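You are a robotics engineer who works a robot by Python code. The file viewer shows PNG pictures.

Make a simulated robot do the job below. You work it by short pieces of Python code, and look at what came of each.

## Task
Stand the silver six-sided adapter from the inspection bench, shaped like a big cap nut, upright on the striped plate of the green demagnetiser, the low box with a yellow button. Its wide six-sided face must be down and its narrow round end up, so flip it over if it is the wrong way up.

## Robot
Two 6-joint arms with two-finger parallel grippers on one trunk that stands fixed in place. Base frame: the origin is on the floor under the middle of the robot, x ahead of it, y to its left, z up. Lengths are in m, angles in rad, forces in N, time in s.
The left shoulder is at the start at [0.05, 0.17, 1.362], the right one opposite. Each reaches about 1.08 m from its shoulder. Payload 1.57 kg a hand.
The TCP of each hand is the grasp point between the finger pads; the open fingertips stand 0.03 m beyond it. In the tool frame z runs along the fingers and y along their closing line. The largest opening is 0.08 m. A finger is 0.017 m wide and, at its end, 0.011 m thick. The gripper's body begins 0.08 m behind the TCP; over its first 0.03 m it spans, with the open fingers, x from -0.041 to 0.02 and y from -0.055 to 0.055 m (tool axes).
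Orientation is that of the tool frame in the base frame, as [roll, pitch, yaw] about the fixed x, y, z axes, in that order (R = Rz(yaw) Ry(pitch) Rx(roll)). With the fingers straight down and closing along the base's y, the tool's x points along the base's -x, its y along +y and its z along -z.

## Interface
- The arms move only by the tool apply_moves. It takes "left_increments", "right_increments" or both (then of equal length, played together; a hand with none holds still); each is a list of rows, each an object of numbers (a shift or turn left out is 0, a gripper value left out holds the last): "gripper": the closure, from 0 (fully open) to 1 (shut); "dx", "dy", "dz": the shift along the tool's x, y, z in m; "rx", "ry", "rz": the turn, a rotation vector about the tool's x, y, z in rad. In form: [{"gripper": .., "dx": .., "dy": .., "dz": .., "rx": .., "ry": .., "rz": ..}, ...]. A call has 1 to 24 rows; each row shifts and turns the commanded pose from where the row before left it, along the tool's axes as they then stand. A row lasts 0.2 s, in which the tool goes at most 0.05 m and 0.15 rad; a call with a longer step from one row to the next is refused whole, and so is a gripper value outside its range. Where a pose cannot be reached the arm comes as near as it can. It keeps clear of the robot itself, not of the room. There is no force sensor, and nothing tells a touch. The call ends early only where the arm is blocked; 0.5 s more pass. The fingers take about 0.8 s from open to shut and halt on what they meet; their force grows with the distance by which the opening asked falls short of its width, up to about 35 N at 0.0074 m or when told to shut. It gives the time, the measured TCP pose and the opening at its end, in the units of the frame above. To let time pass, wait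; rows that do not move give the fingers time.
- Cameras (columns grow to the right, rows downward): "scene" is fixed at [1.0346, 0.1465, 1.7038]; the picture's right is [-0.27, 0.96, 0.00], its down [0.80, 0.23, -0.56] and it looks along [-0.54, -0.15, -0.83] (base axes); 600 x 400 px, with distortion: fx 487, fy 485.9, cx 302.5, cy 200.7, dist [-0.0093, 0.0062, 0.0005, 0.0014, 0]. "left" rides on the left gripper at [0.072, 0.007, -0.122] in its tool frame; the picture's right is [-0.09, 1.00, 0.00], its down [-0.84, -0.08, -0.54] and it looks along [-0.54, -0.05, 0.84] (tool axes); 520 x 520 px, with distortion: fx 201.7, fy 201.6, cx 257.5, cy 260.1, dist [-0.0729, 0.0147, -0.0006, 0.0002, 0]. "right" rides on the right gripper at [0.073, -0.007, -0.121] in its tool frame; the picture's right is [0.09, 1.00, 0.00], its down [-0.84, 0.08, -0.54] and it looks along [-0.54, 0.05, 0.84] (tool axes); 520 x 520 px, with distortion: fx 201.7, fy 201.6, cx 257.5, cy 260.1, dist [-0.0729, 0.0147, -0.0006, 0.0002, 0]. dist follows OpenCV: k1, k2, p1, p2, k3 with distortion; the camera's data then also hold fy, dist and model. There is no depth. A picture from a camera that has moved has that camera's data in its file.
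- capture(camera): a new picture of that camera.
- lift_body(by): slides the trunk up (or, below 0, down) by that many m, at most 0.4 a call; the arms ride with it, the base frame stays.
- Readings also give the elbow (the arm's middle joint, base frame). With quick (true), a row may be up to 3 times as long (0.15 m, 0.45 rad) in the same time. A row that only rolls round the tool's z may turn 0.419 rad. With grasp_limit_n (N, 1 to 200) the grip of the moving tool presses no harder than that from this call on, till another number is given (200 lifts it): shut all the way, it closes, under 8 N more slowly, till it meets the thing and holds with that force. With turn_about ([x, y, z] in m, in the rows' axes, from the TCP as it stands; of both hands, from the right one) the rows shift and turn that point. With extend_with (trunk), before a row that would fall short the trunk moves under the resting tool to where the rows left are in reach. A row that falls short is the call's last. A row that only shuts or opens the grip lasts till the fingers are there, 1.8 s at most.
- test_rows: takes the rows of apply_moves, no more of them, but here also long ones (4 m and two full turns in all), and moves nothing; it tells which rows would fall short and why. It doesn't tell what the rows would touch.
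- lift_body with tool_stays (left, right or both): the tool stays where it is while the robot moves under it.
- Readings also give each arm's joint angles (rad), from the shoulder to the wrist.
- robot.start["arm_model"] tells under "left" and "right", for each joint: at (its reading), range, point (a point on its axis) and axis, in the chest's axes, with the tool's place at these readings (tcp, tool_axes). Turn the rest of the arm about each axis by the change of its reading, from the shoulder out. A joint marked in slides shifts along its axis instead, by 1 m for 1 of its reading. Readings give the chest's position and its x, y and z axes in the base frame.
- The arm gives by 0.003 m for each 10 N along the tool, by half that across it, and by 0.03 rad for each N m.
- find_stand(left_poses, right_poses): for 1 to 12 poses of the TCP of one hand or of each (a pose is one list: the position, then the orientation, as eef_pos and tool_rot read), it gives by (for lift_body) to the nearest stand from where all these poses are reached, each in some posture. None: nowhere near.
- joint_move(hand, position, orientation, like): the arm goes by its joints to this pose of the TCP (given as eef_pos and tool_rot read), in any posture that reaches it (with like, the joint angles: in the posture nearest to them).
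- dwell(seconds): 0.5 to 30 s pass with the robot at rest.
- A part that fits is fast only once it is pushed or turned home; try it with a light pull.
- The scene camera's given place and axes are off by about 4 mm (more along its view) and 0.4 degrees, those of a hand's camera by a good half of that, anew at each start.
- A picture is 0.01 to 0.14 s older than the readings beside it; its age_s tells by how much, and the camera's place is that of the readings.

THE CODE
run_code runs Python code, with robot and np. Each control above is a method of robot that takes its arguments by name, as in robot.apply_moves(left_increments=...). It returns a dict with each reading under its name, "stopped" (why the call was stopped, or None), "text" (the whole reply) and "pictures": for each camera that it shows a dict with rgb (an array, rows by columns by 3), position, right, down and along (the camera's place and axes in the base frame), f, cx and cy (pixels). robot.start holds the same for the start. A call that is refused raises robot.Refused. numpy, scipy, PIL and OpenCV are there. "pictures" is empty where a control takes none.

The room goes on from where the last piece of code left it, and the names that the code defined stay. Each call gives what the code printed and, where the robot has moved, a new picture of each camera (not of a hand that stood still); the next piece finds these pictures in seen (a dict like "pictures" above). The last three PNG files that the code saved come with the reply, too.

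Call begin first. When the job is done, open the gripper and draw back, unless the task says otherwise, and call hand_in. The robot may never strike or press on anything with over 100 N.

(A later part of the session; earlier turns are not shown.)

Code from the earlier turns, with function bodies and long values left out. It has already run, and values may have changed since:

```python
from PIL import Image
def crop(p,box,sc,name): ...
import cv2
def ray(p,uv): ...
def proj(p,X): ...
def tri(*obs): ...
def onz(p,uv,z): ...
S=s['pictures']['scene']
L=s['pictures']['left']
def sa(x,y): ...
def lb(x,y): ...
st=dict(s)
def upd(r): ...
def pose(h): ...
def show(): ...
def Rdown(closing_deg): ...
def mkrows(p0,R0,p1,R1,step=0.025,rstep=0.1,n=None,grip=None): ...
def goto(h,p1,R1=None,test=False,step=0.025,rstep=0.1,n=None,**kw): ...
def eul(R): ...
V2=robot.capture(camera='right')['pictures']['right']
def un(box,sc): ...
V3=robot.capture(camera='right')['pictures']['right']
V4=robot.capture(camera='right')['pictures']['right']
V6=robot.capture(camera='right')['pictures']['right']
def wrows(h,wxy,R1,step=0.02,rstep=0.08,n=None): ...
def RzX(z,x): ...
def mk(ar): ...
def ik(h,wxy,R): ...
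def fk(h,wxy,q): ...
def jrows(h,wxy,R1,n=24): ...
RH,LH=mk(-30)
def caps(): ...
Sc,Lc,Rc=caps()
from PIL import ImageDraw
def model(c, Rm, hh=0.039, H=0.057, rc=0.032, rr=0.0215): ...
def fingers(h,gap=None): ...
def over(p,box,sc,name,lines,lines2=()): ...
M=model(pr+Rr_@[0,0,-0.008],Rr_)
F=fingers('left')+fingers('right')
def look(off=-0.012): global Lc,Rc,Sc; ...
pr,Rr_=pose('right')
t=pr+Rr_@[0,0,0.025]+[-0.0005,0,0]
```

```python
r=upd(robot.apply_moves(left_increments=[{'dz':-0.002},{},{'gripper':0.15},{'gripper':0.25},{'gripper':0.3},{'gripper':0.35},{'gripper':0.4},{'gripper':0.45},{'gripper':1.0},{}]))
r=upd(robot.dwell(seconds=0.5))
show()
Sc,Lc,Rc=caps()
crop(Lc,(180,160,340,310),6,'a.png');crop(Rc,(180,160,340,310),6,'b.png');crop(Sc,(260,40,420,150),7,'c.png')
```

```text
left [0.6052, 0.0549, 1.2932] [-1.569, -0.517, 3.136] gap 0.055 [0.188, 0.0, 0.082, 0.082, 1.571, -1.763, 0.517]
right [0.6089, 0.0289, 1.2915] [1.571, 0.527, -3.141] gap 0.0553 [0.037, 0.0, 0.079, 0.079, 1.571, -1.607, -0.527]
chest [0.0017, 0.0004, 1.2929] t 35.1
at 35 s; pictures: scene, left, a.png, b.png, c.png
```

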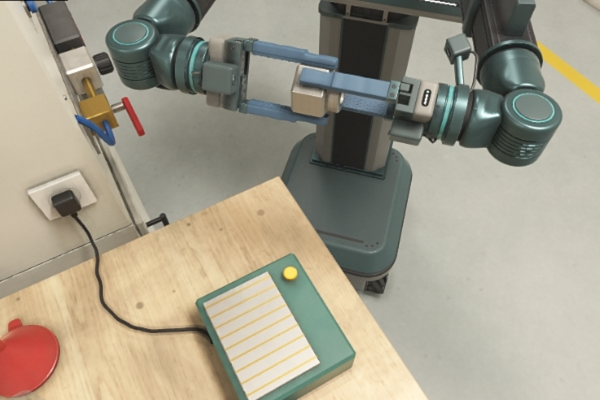

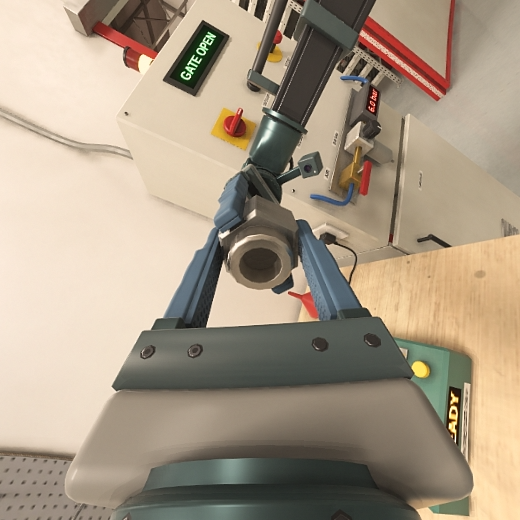

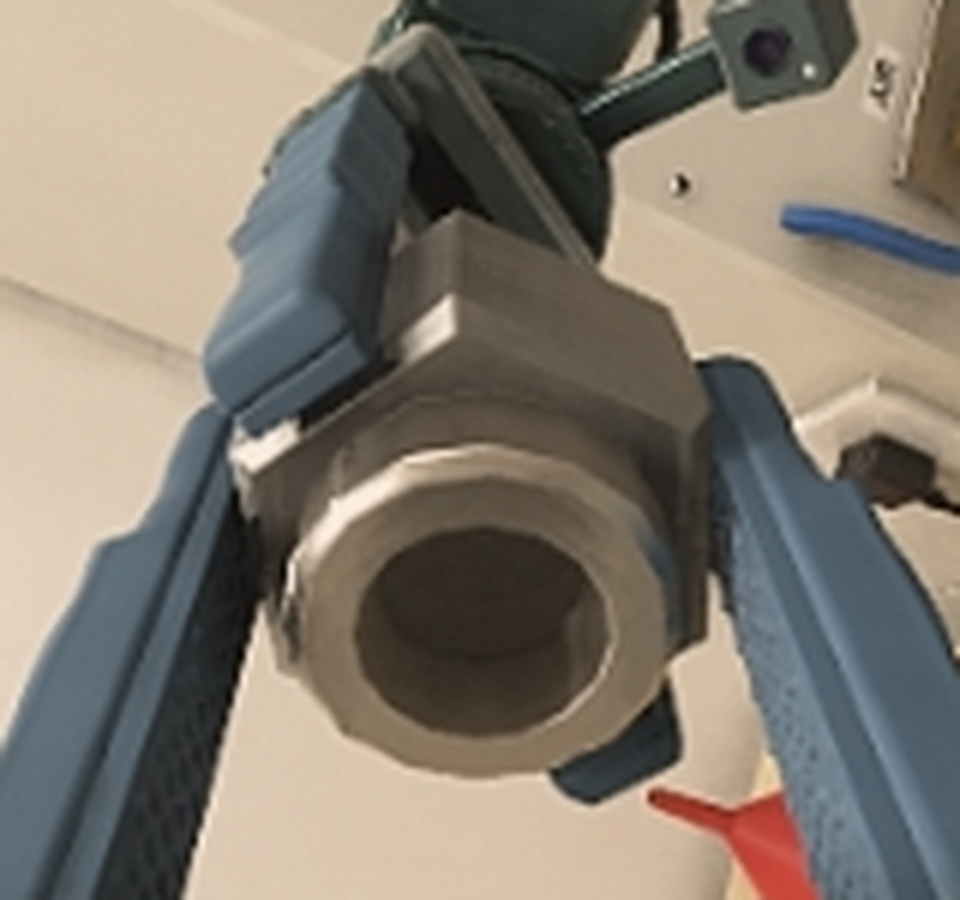

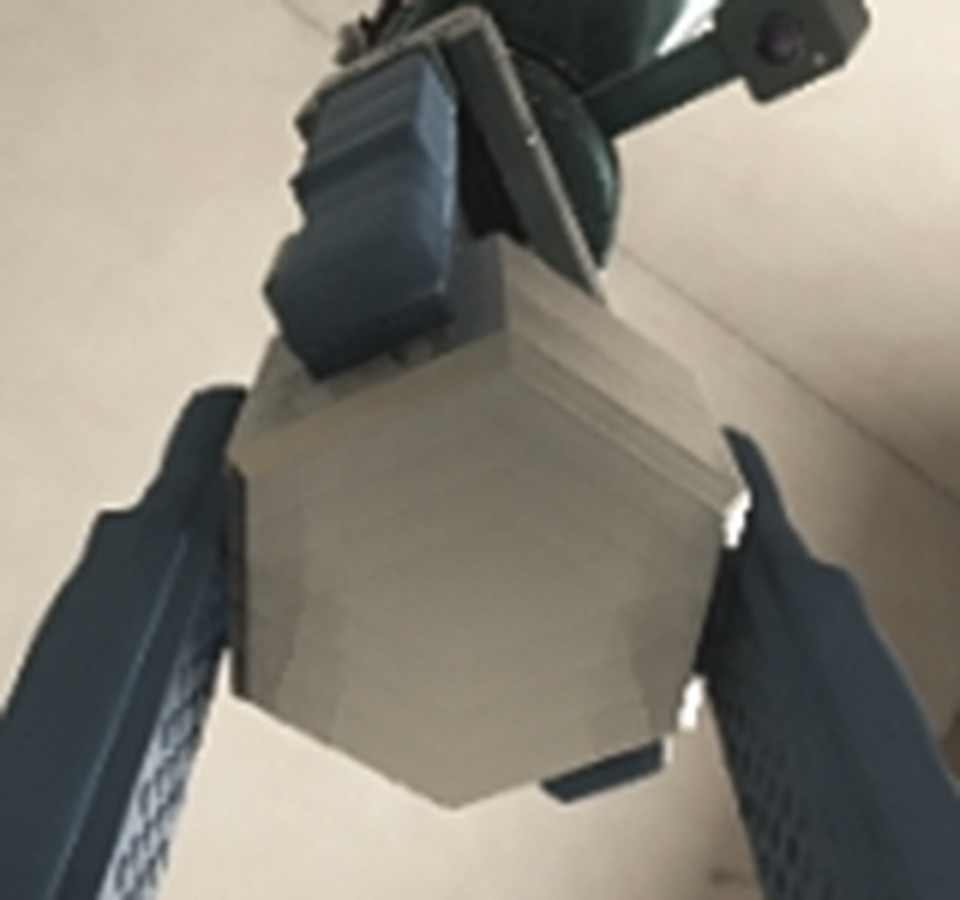

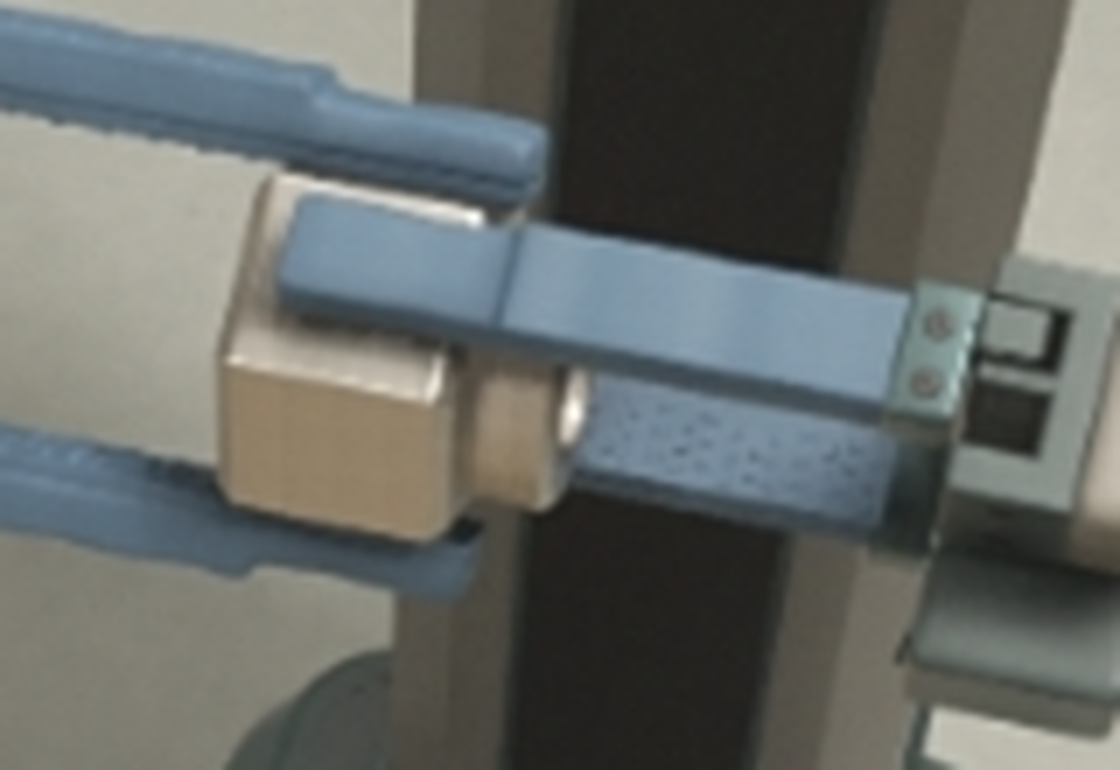

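```python
r=upd(robot.apply_moves(right_increments=[{'gripper':0.35},{'gripper':0.25},{'gripper':0.1},{'gripper':0.0},{}]))
show()
if st['right_finger_gap']>0.075 and 0.05<st['left_finger_gap']<0.058:
    r=upd(robot.apply_moves(left_increments=[{'dz':-0.005}]+[{'dz':-0.01}]*8+[{'dz':-0.005}]))
    r=upd(robot.dwell(seconds=0.5))
show()
Sc,Lc,Rc=caps()
crop(Lc,(180,160,340,310),6,'a.png');crop(Sc,(300,50,460,160),7,'c.png')
```

```text
left [0.6058, 0.055, 1.2931] [-1.571, -0.521, 3.137] gap 0.055 [0.188, 0.0, 0.082, 0.082, 1.571, -1.763, 0.518]
right [0.6079, 0.0295, 1.2914] [1.572, 0.522, -3.141] gap 0.0799 [0.037, 0.0, 0.079, 0.079, 1.571, -1.606, -0.524]
chest [0.0017, 0.0004, 1.2929] t 38.1
left [0.6066, 0.1456, 1.2921] [-1.569, -0.523, 3.137] gap 0.055 [0.339, 0.0, 0.094, 0.094, 1.573, -1.913, 0.522]
right [0.6076, 0.0294, 1.2915] [1.572, 0.522, -3.141] gap 0.0799 [0.037, 0.0, 0.079, 0.077, 1.571, -1.607, -0.524]
chest [0.0017, 0.0007, 1.2929] t 41.1
at 41 s; pictures: scene, right, left, a.png, c.png
```

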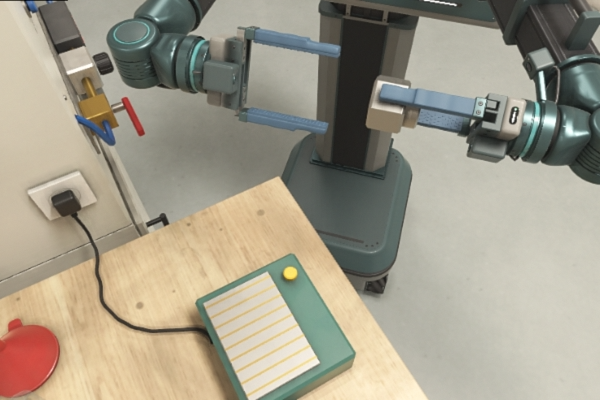

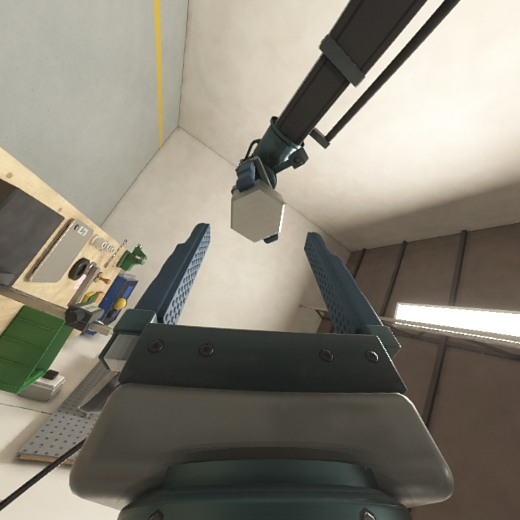

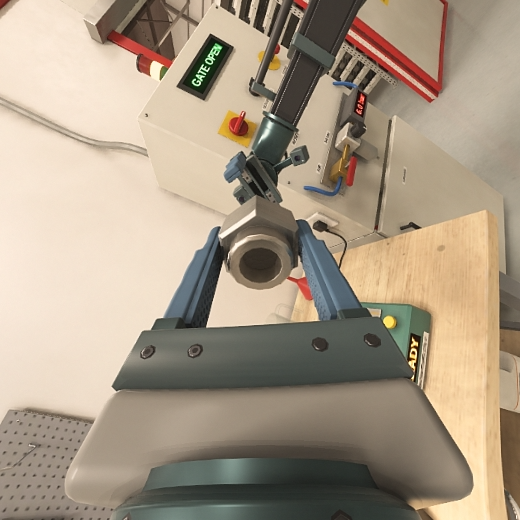

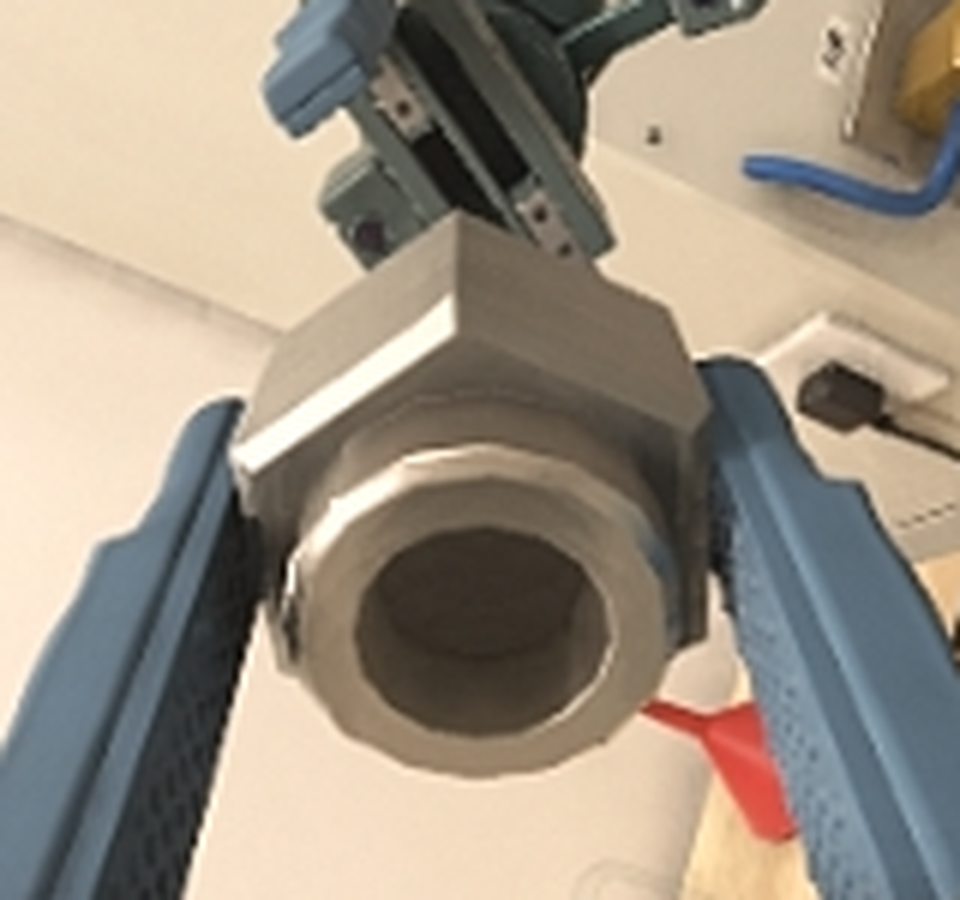

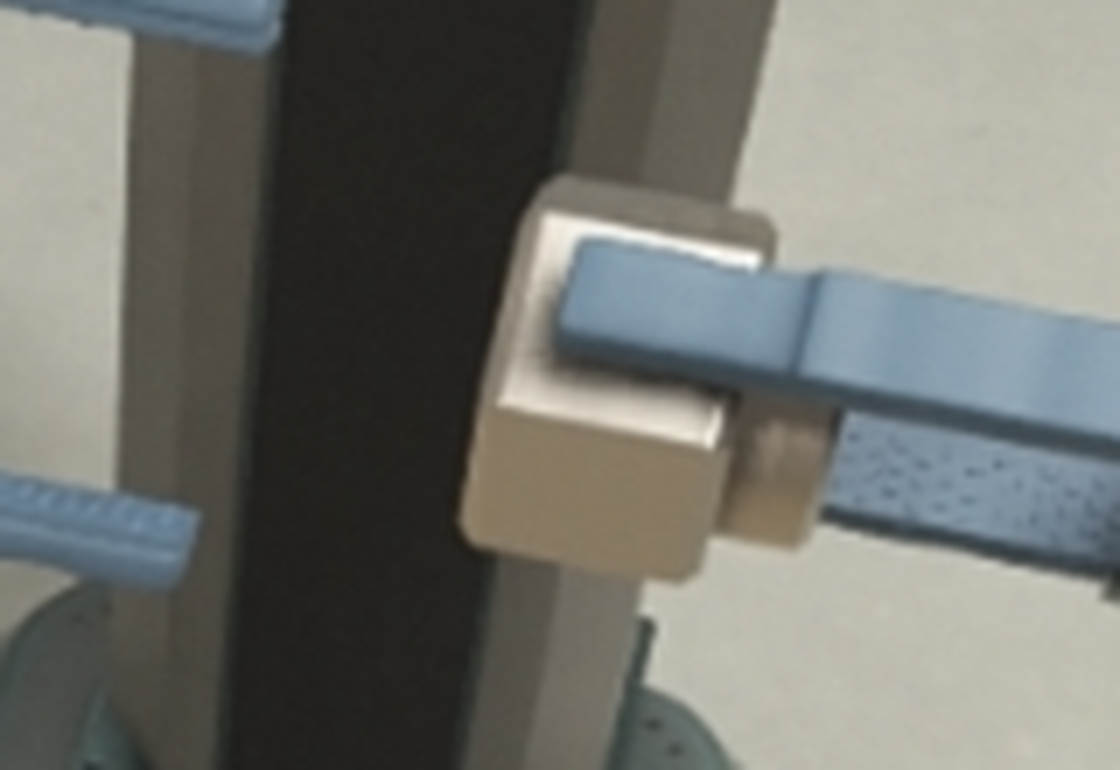

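```python
pl,Rl=pose('left')
Rm=Rl@np.diag([1,-1,-1])
M=model(pl+Rl@[0,0,0.038],Rm,H=0.056,rc=0.0312)
F=fingers('left')
over(Lc,(180,160,340,310),6,'a.png',M,F);over(Rc,(210,160,310,260),9,'b.png',M,F);over(Sc,(340,60,460,150),9,'c.png',M,F)
Lhold=Lc
rr=jrows('right',[0.48,-0.15],Rdown(90))
print(robot.test_rows(right_increments=rr)['text'])
r=upd(robot.apply_moves(right_increments=rr))
show()
```

```text
every row is in reach
left [0.6066, 0.1456, 1.2925] [-1.571, -0.523, 3.137] gap 0.055 [0.339, 0.0, 0.094, 0.094, 1.569, -1.911, 0.52]
right [0.481, -0.1496, 1.0726] [-3.14, 0.0, 3.14] gap 0.0799 [-0.047, 0.0, 0.014, 0.014, -0.002, -1.567, 0.047]
chest [0.0025, 0.0008, 1.2935] t 46.2
at 46 s; pictures: scene, right, a.png, b.png, c.png
```

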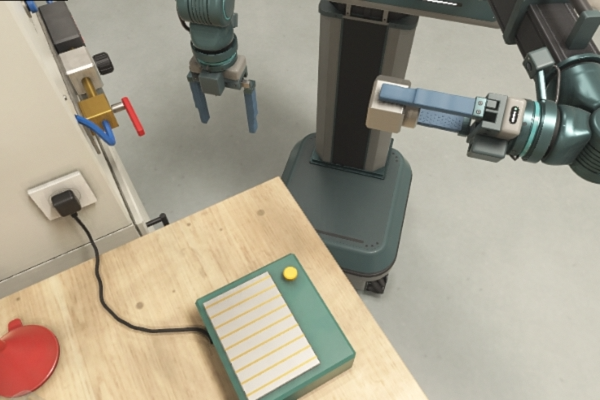

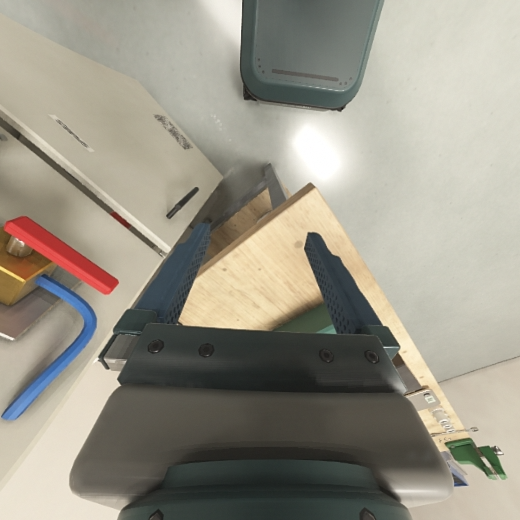

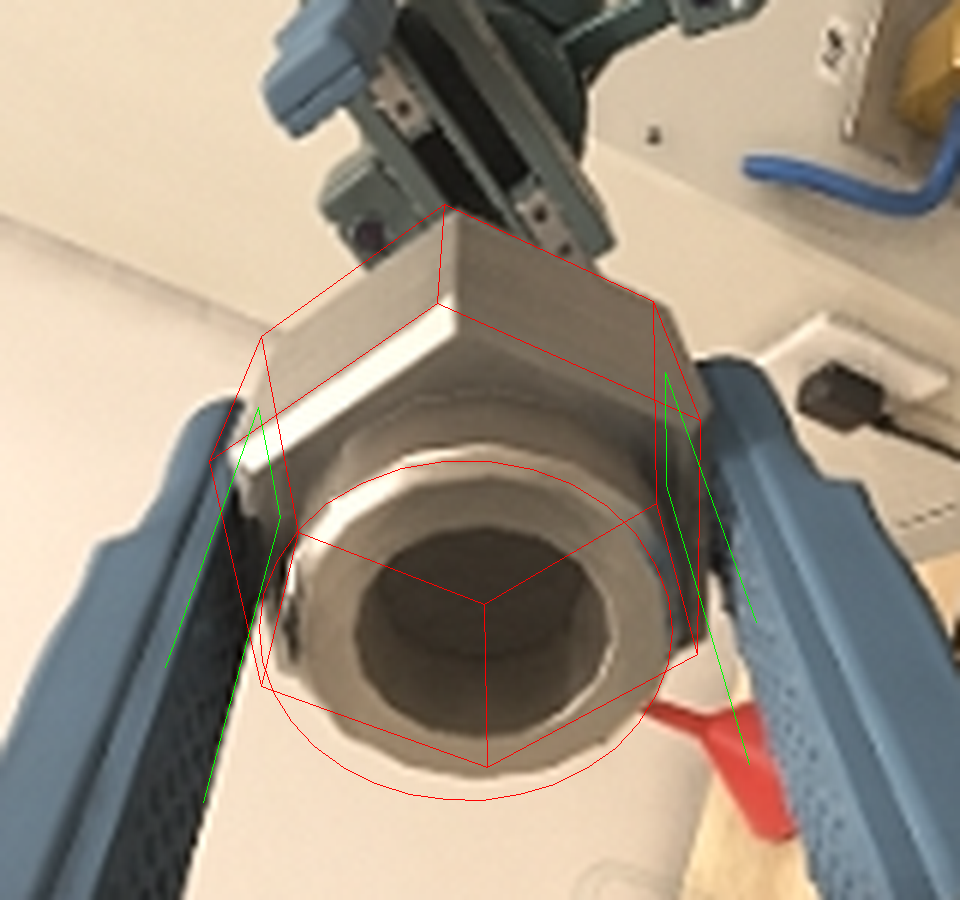

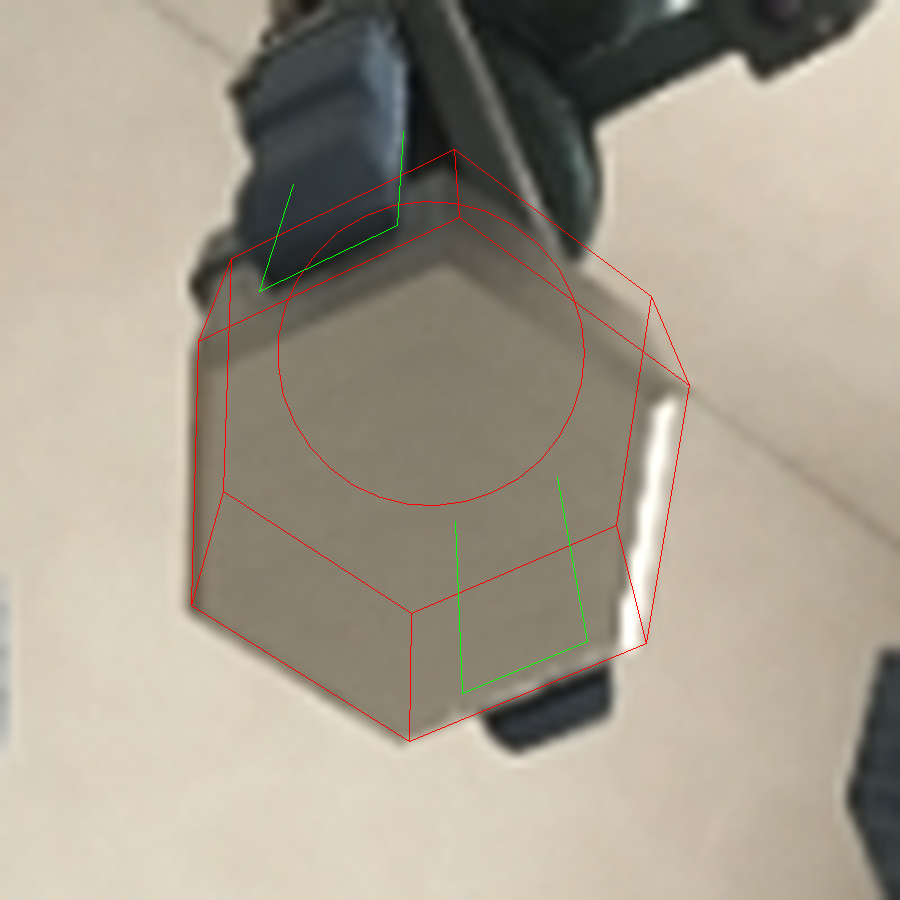

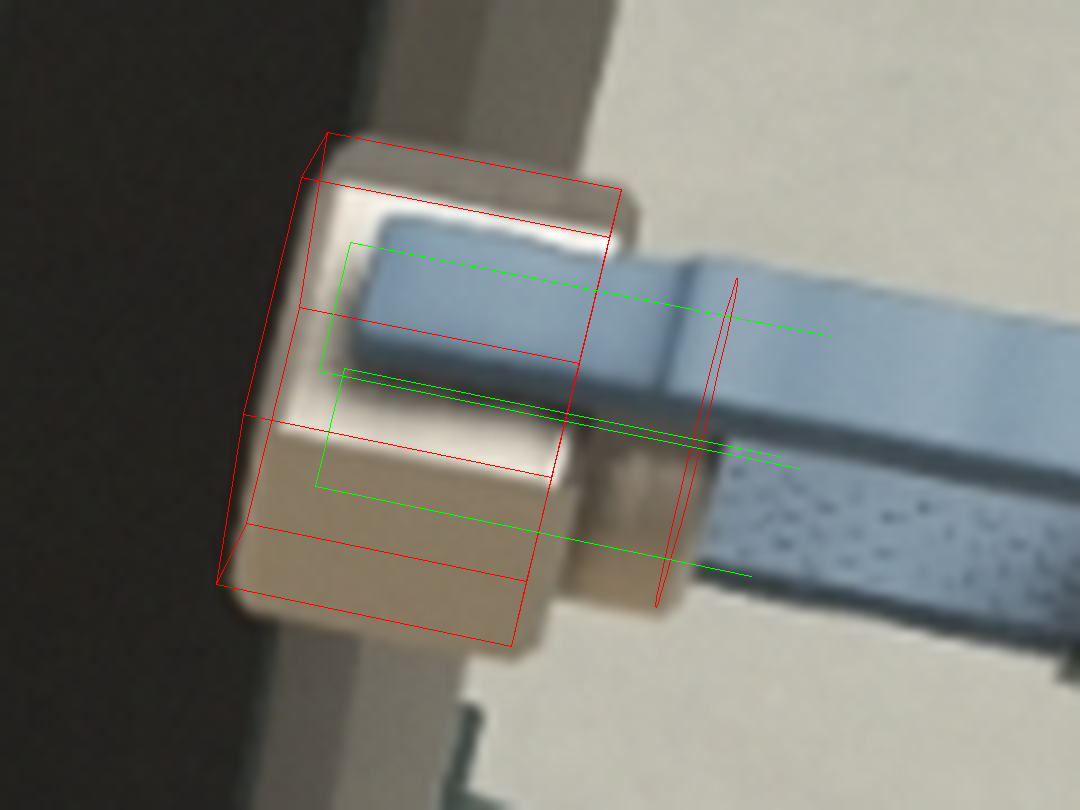

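```python
print('gauge base',tri((V2,(437,372)),(V3,(455,380)),(V4,(480,408)),(V6,(460,387))))
crop(V4,(360,260,520,400),6,'a.png');crop(V3,(290,230,500,360),5,'b.png');crop(Rc,(0,180,170,400),5,'c.png')
ll=jrows('left',[0.64,0.14],Rdown(90))
print(robot.test_rows(left_increments=ll)['text'])
r=upd(robot.apply_moves(left_increments=ll))
show()
```

```text
gauge base (array([1.0218, 0.1737, 0.9527]), [np.float64(0.0016), np.float64(0.0015), np.float64(0.0017), np.float64(0.003)])
every row is in reach
left [0.6378, 0.1385, 1.0722] [-3.128, 0.002, -3.137] gap 0.055 [-0.049, 0.0, 0.094, 0.094, 0.012, -1.567, 0.054]
right [0.4807, -0.1497, 1.0722] [-3.14, 0.0, 3.14] gap 0.0799 [-0.047, 0.0, 0.014, 0.014, -0.002, -1.567, 0.049]
chest [0.0026, 0.0004, 1.2931] t 51.2
at 51 s; pictures: scene, left, a.png, b.png, c.png
```

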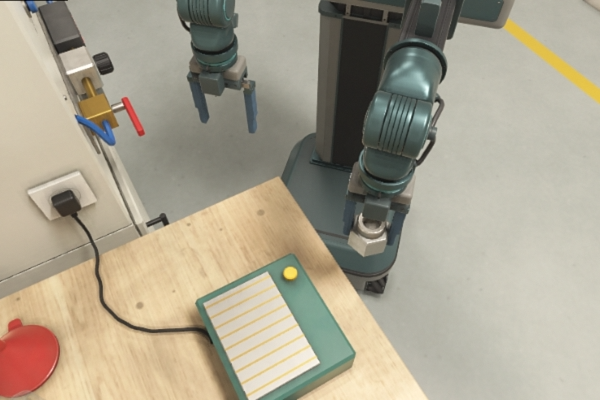

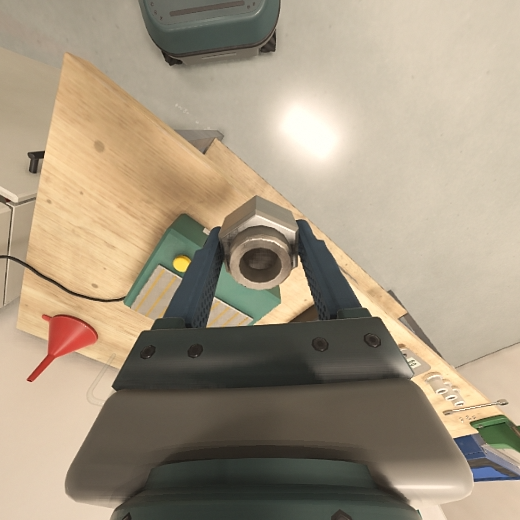

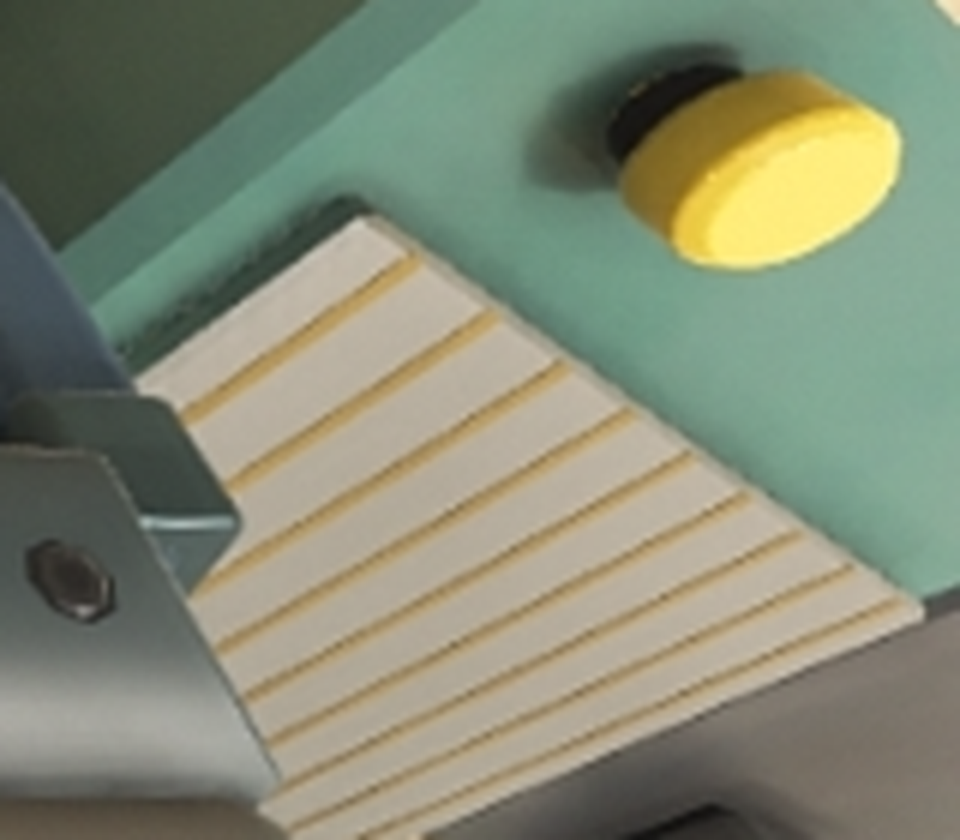

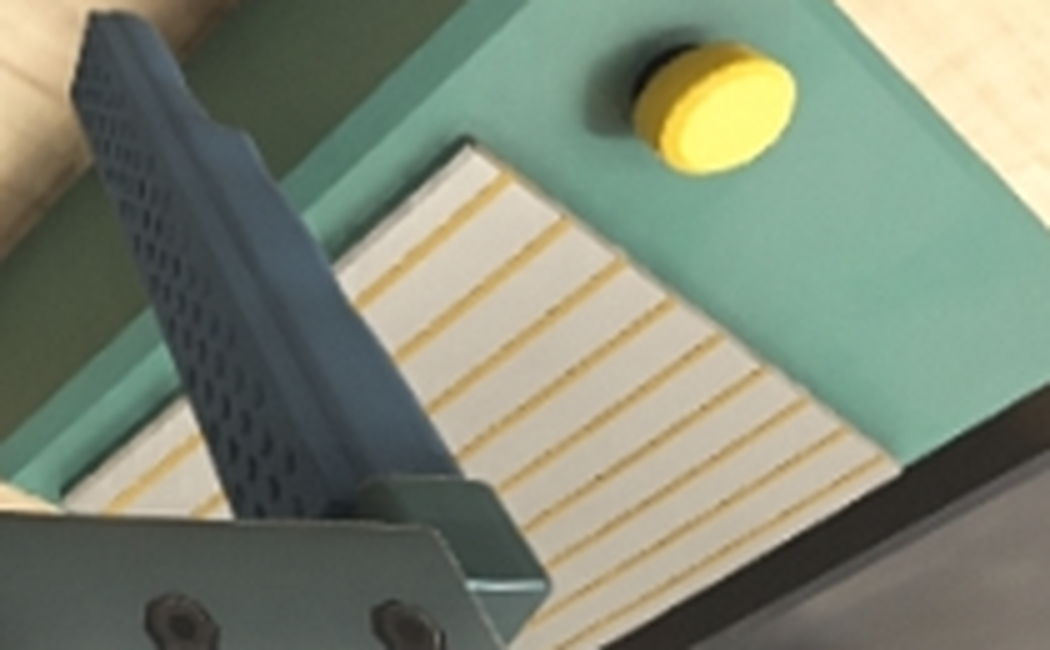

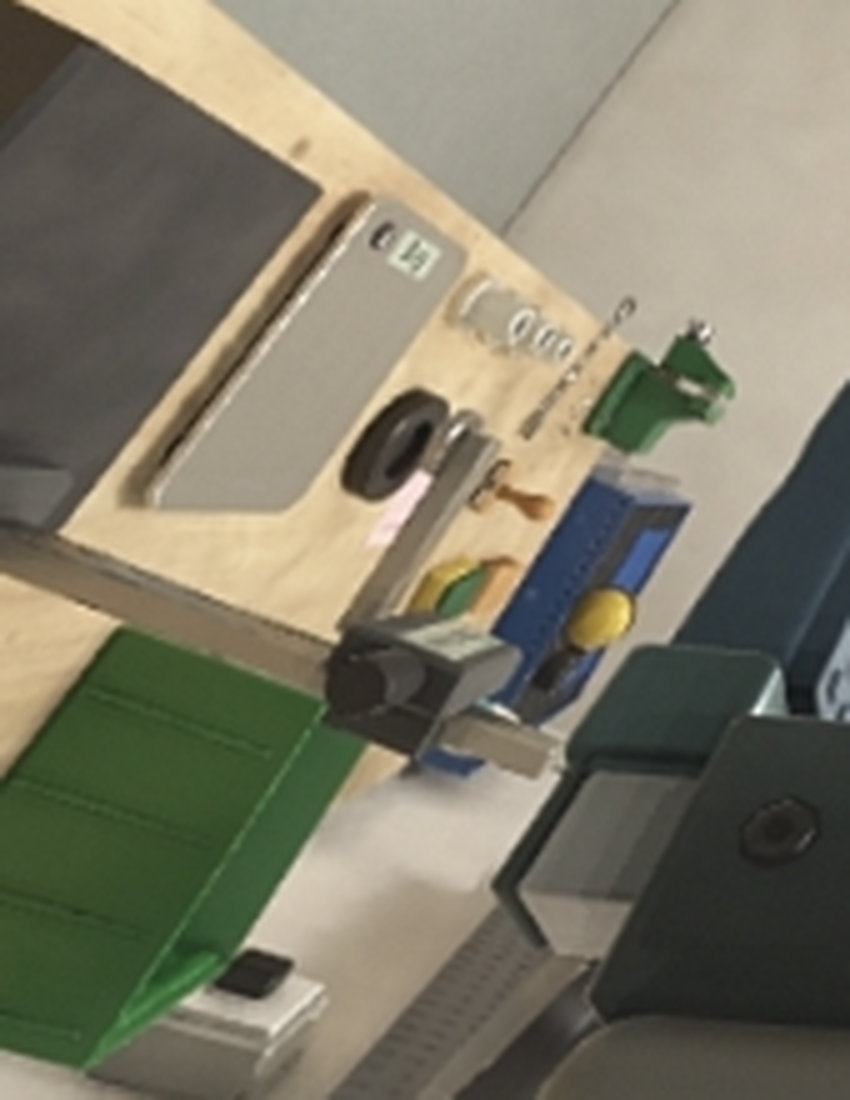

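```python
g4=un((360,260),6);g3=un((290,230),5)
c1=tri((V4,g4(362,216)),(V3,g3(470,146)),(S,sa(431,406)),(L,lb(375,311)));print(c1)
c3=tri((V4,g4(922,621)),(V3,g3(901,472)),(S,sa(641,771)));print(c3)
c2=tri((V3,g3(62,503)),(S,sa(174,535)),(L,lb(308,492)));print(c2)
print(tri((V4,g4(362,216)),(S,sa(431,406))),tri((V4,g4(362,216)),(V3,g3(470,146))))
ctr=(c2[0]+c3[0])/2;print(ctr)
r=goto('left',[ctr[0],ctr[1],pose('left')[0][2]],Rdown(90),step=0.015)
r=upd(robot.dwell(seconds=0.5))
show()
```

```text
(array([ 0.71  , -0.0064,  0.9702]), [np.float64(0.0014), np.float64(0.0005), np.float64(0.0009), np.float64(0.0023)])
(array([0.8319, 0.1147, 0.9709]), [np.float64(0.0013), np.float64(0.0009), np.float64(0.0008)])
(array([ 0.7904, -0.0871,  0.9693]), [np.float64(0.0018), np.float64(0.0019), np.float64(0.0029)])
(array([ 0.7113, -0.0062,  0.9707]), [np.float64(0.0003), np.float64(0.0003)]) (array([ 0.7087, -0.0082,  0.9729]), [np.float64(0.0004), np.float64(0.0004)])
[0.8111 0.0138 0.9701]
left [0.8135, 0.0126, 1.0709] [3.136, 0.0, -3.142] gap 0.055 [-0.204, 0.0, 0.188, 0.188, -0.005, -1.569, 0.204]
right [0.4811, -0.1499, 1.0726] [-3.141, 0.0, 3.14] gap 0.0799 [-0.047, 0.0, 0.014, 0.014, -0.002, -1.567, 0.049]
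chest [0.0023, -0.0003, 1.2933] t 55.1
at 55 s; pictures: scene, left
```

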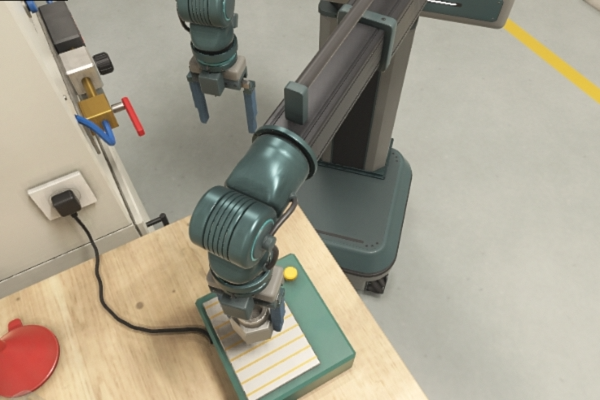

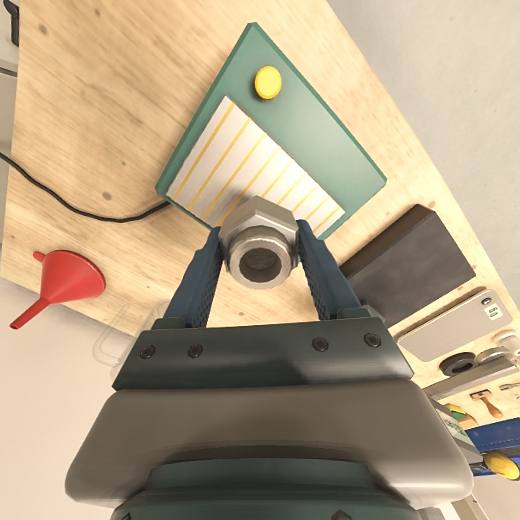

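```python
La=seen['left']
az=np.radians(31);tl=np.radians(33)
zv=[np.sin(tl)*np.cos(az),np.sin(tl)*np.sin(az),-np.cos(tl)]
RV=RzX(zv,[-np.cos(az),-np.sin(az),0])
rr=jrows('right',[0.54,-0.15],RV,n=14)
print(robot.test_rows(right_increments=rr)['text'])
r=upd(robot.apply_moves(right_increments=rr))
r=upd(robot.lift_body(by=-0.047))
r=upd(robot.dwell(seconds=0.5))
show()
Sc,Lc,Rc=caps()
crop(Lc,(130,40,400,310),4,'a.png');crop(Rc,(200,190,320,310),8,'b.png');crop(Sc,(190,270,330,400),7,'c.png')
```

```text
every row is in reach
left [0.8125, 0.0136, 1.0233] [3.136, 0.0, -3.142] gap 0.055 [-0.204, 0.0, 0.188, 0.188, -0.005, -1.569, 0.204]
right [0.6418, -0.0883, 1.0612] [-3.137, 0.58, -2.593] gap 0.0799 [-0.042, 0.0, 0.044, 0.044, 0.304, -1.066, -0.585]
chest [0.0035, -0.0007, 1.2449] t 60.1
at 60 s; pictures: scene, right, left, a.png, b.png, c.png
```

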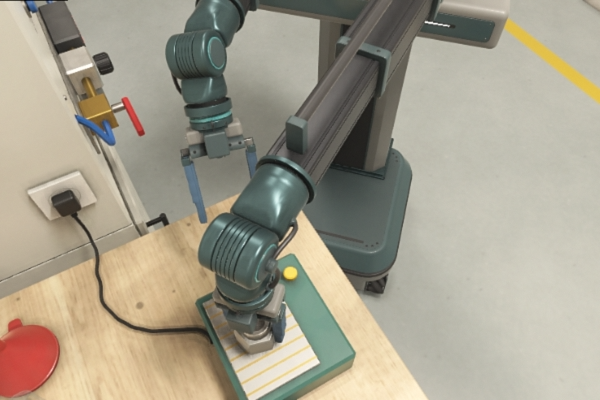

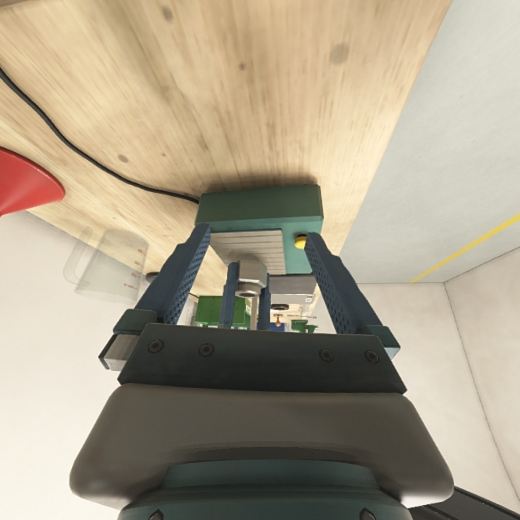

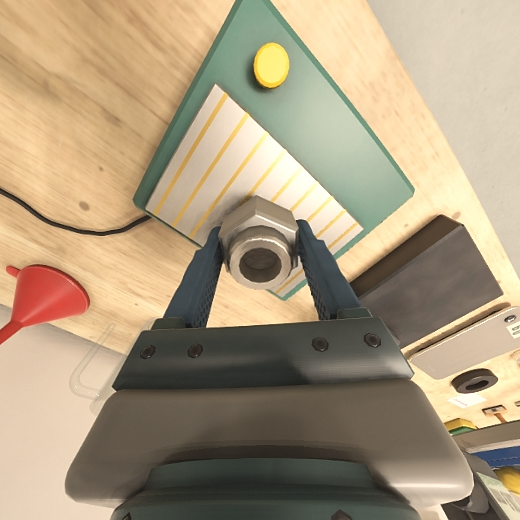

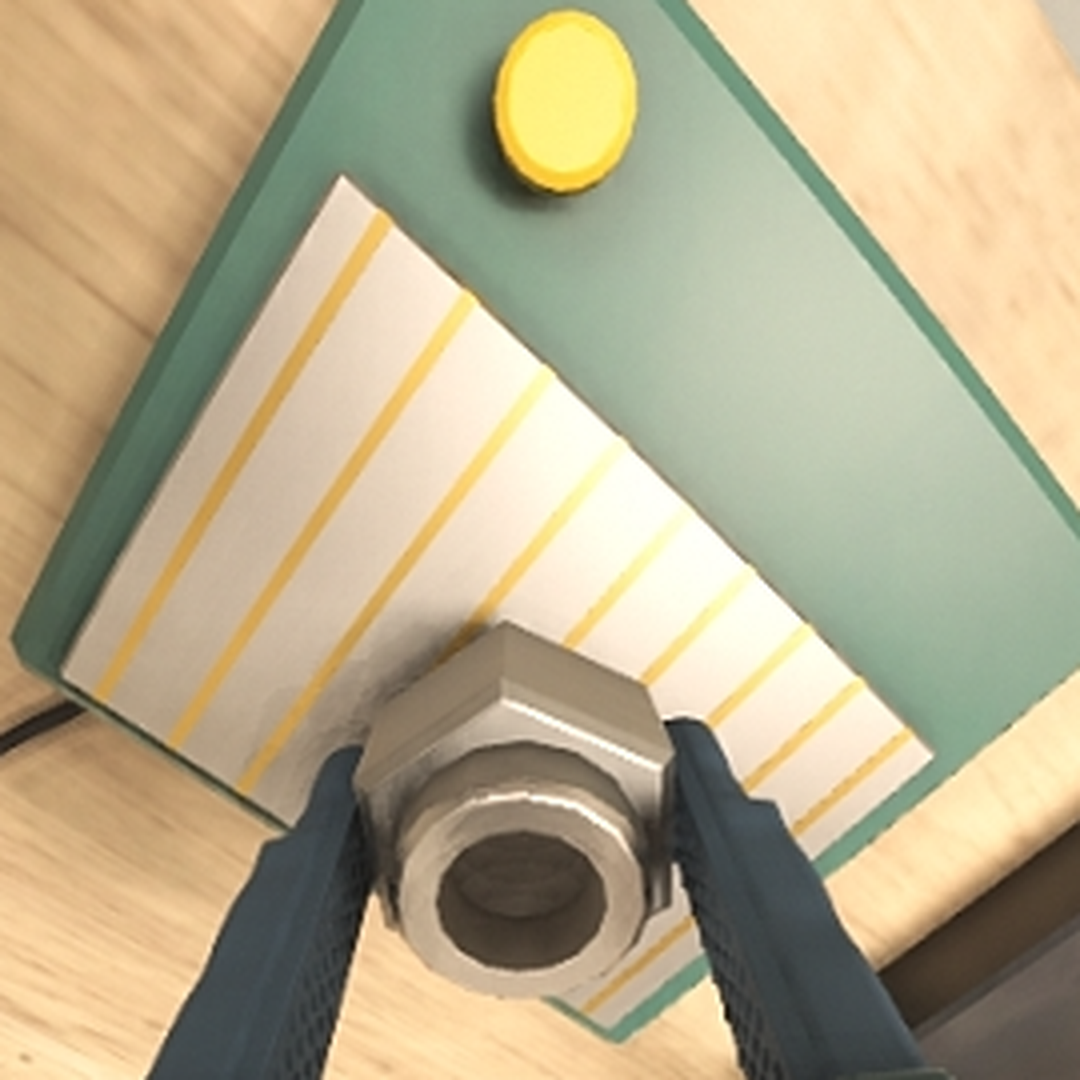

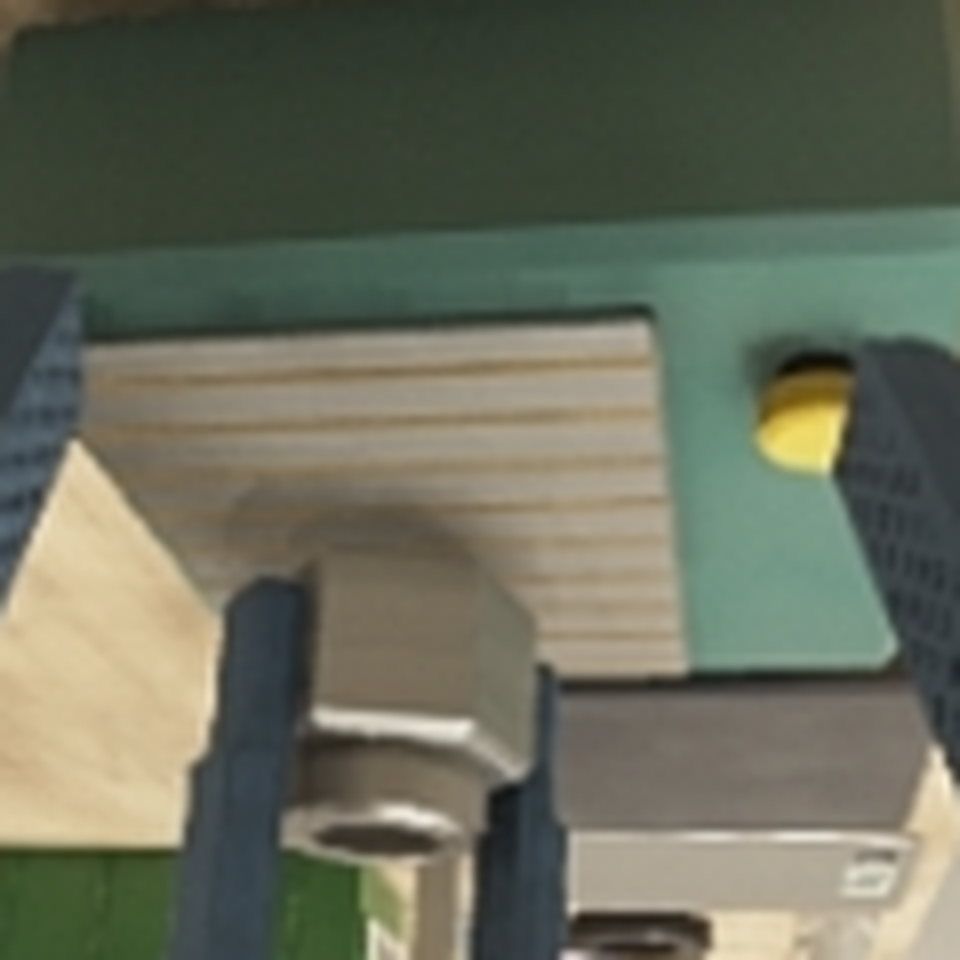

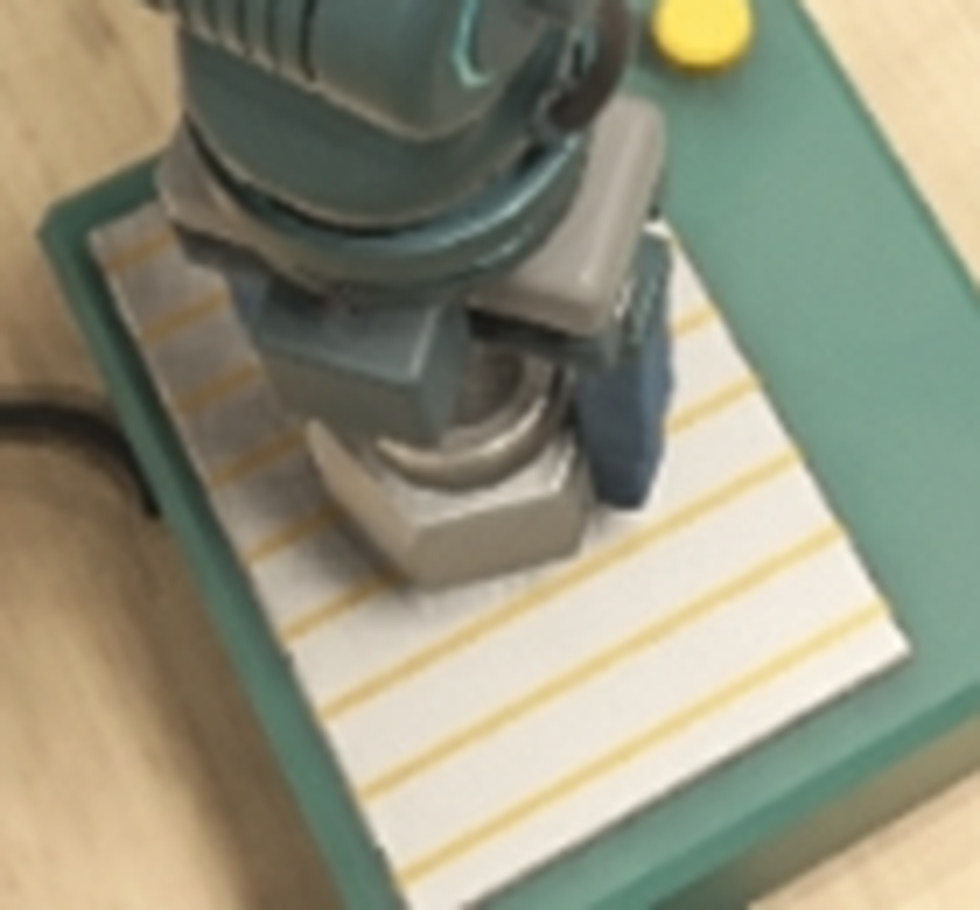

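```python
from scipy.optimize import least_squares
from scipy.ndimage import map_coordinates,gaussian_filter
h=un((130,40),4)
print([onz(Lc,h(*v),0.970) for v in[(343,175),(62,672),(935,757),(612,1030)]])
Lref=Lc;Rref=Rc
def gray(p): return gaussian_filter(p['rgb'][...,2].astype(float),1.0)
mask=np.zeros((520,520),np.uint8)
cv2.fillPoly(mask,[np.array([h(*v) for v in[(343,160),(50,672),(240,810),(330,660),(480,570),(690,670),(800,790),(850,850),(950,757)]]).astype(np.int32)],1)
ys,xs=np.nonzero(mask);ys=ys[::3];xs=xs[::3]
PX=np.array([onz(Lref,(x,y),0.970) for x,y in zip(xs,ys)]);g0=gray(Lref)[ys,xs]
def drop(p,x0=(0,0,0)):
    g=gray(p)
    def res(v):
        uv=proj(Lref,PX-np.array([v[0],v[1],-v[2]])*1e-3)
        a=map_coordinates(g,[uv[:,1],uv[:,0]],order=1)
        return v[3]*a+v[4]-g0
    return least_squares(res,list(x0)+[1,0],diff_step=None,x_scale=[1,1,1,.1,10],loss='soft_l1',f_scale=10).x[:3]
tot=0;d=np.zeros(3)
for by in(0.005,0.004,0.002,0.002):
    r=upd(robot.lift_body(by=-by));r=upd(robot.dwell(seconds=0.5));tot+=by
    Lc=robot.capture(camera='left')['pictures']['left']
    d=drop(Lc,d+[0,0,by*1000])
    print(round(tot*1000,1),d,st['left_eef_pos'],st['right_eef_pos'][2],st['chest position'][2])
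Sc,Lc,Rc=caps()
crop(Lc,(130,40,400,310),4,'a.png');crop(Rc,(200,190,320,310),8,'b.png');crop(Sc,(190,270,330,400),7,'c.png')
```

```text
[array([ 0.7081, -0.0056,  0.97  ]), array([ 0.7882, -0.0861,  0.97  ]), array([0.8282, 0.1146, 0.97  ]), array([0.9087, 0.0347, 0.97  ])]
5.0 [-0.2632 -0.3674  4.472 ] [0.813, 0.0124, 1.0204] 1.0563 1.2415
9.0 [-0.3027  0.3636  8.634 ] [0.8125, 0.0129, 1.0161] 1.0529 1.2373
11.0 [-1.1795 -0.0475  9.4153] [0.8131, 0.0138, 1.0153] 1.0508 1.2351
13.0 [-1.0514 -0.0143 10.4899] [0.8116, 0.0142, 1.0136] 1.0491 1.233
at 65 s; pictures: scene, right, left, a.png, b.png, c.png
```

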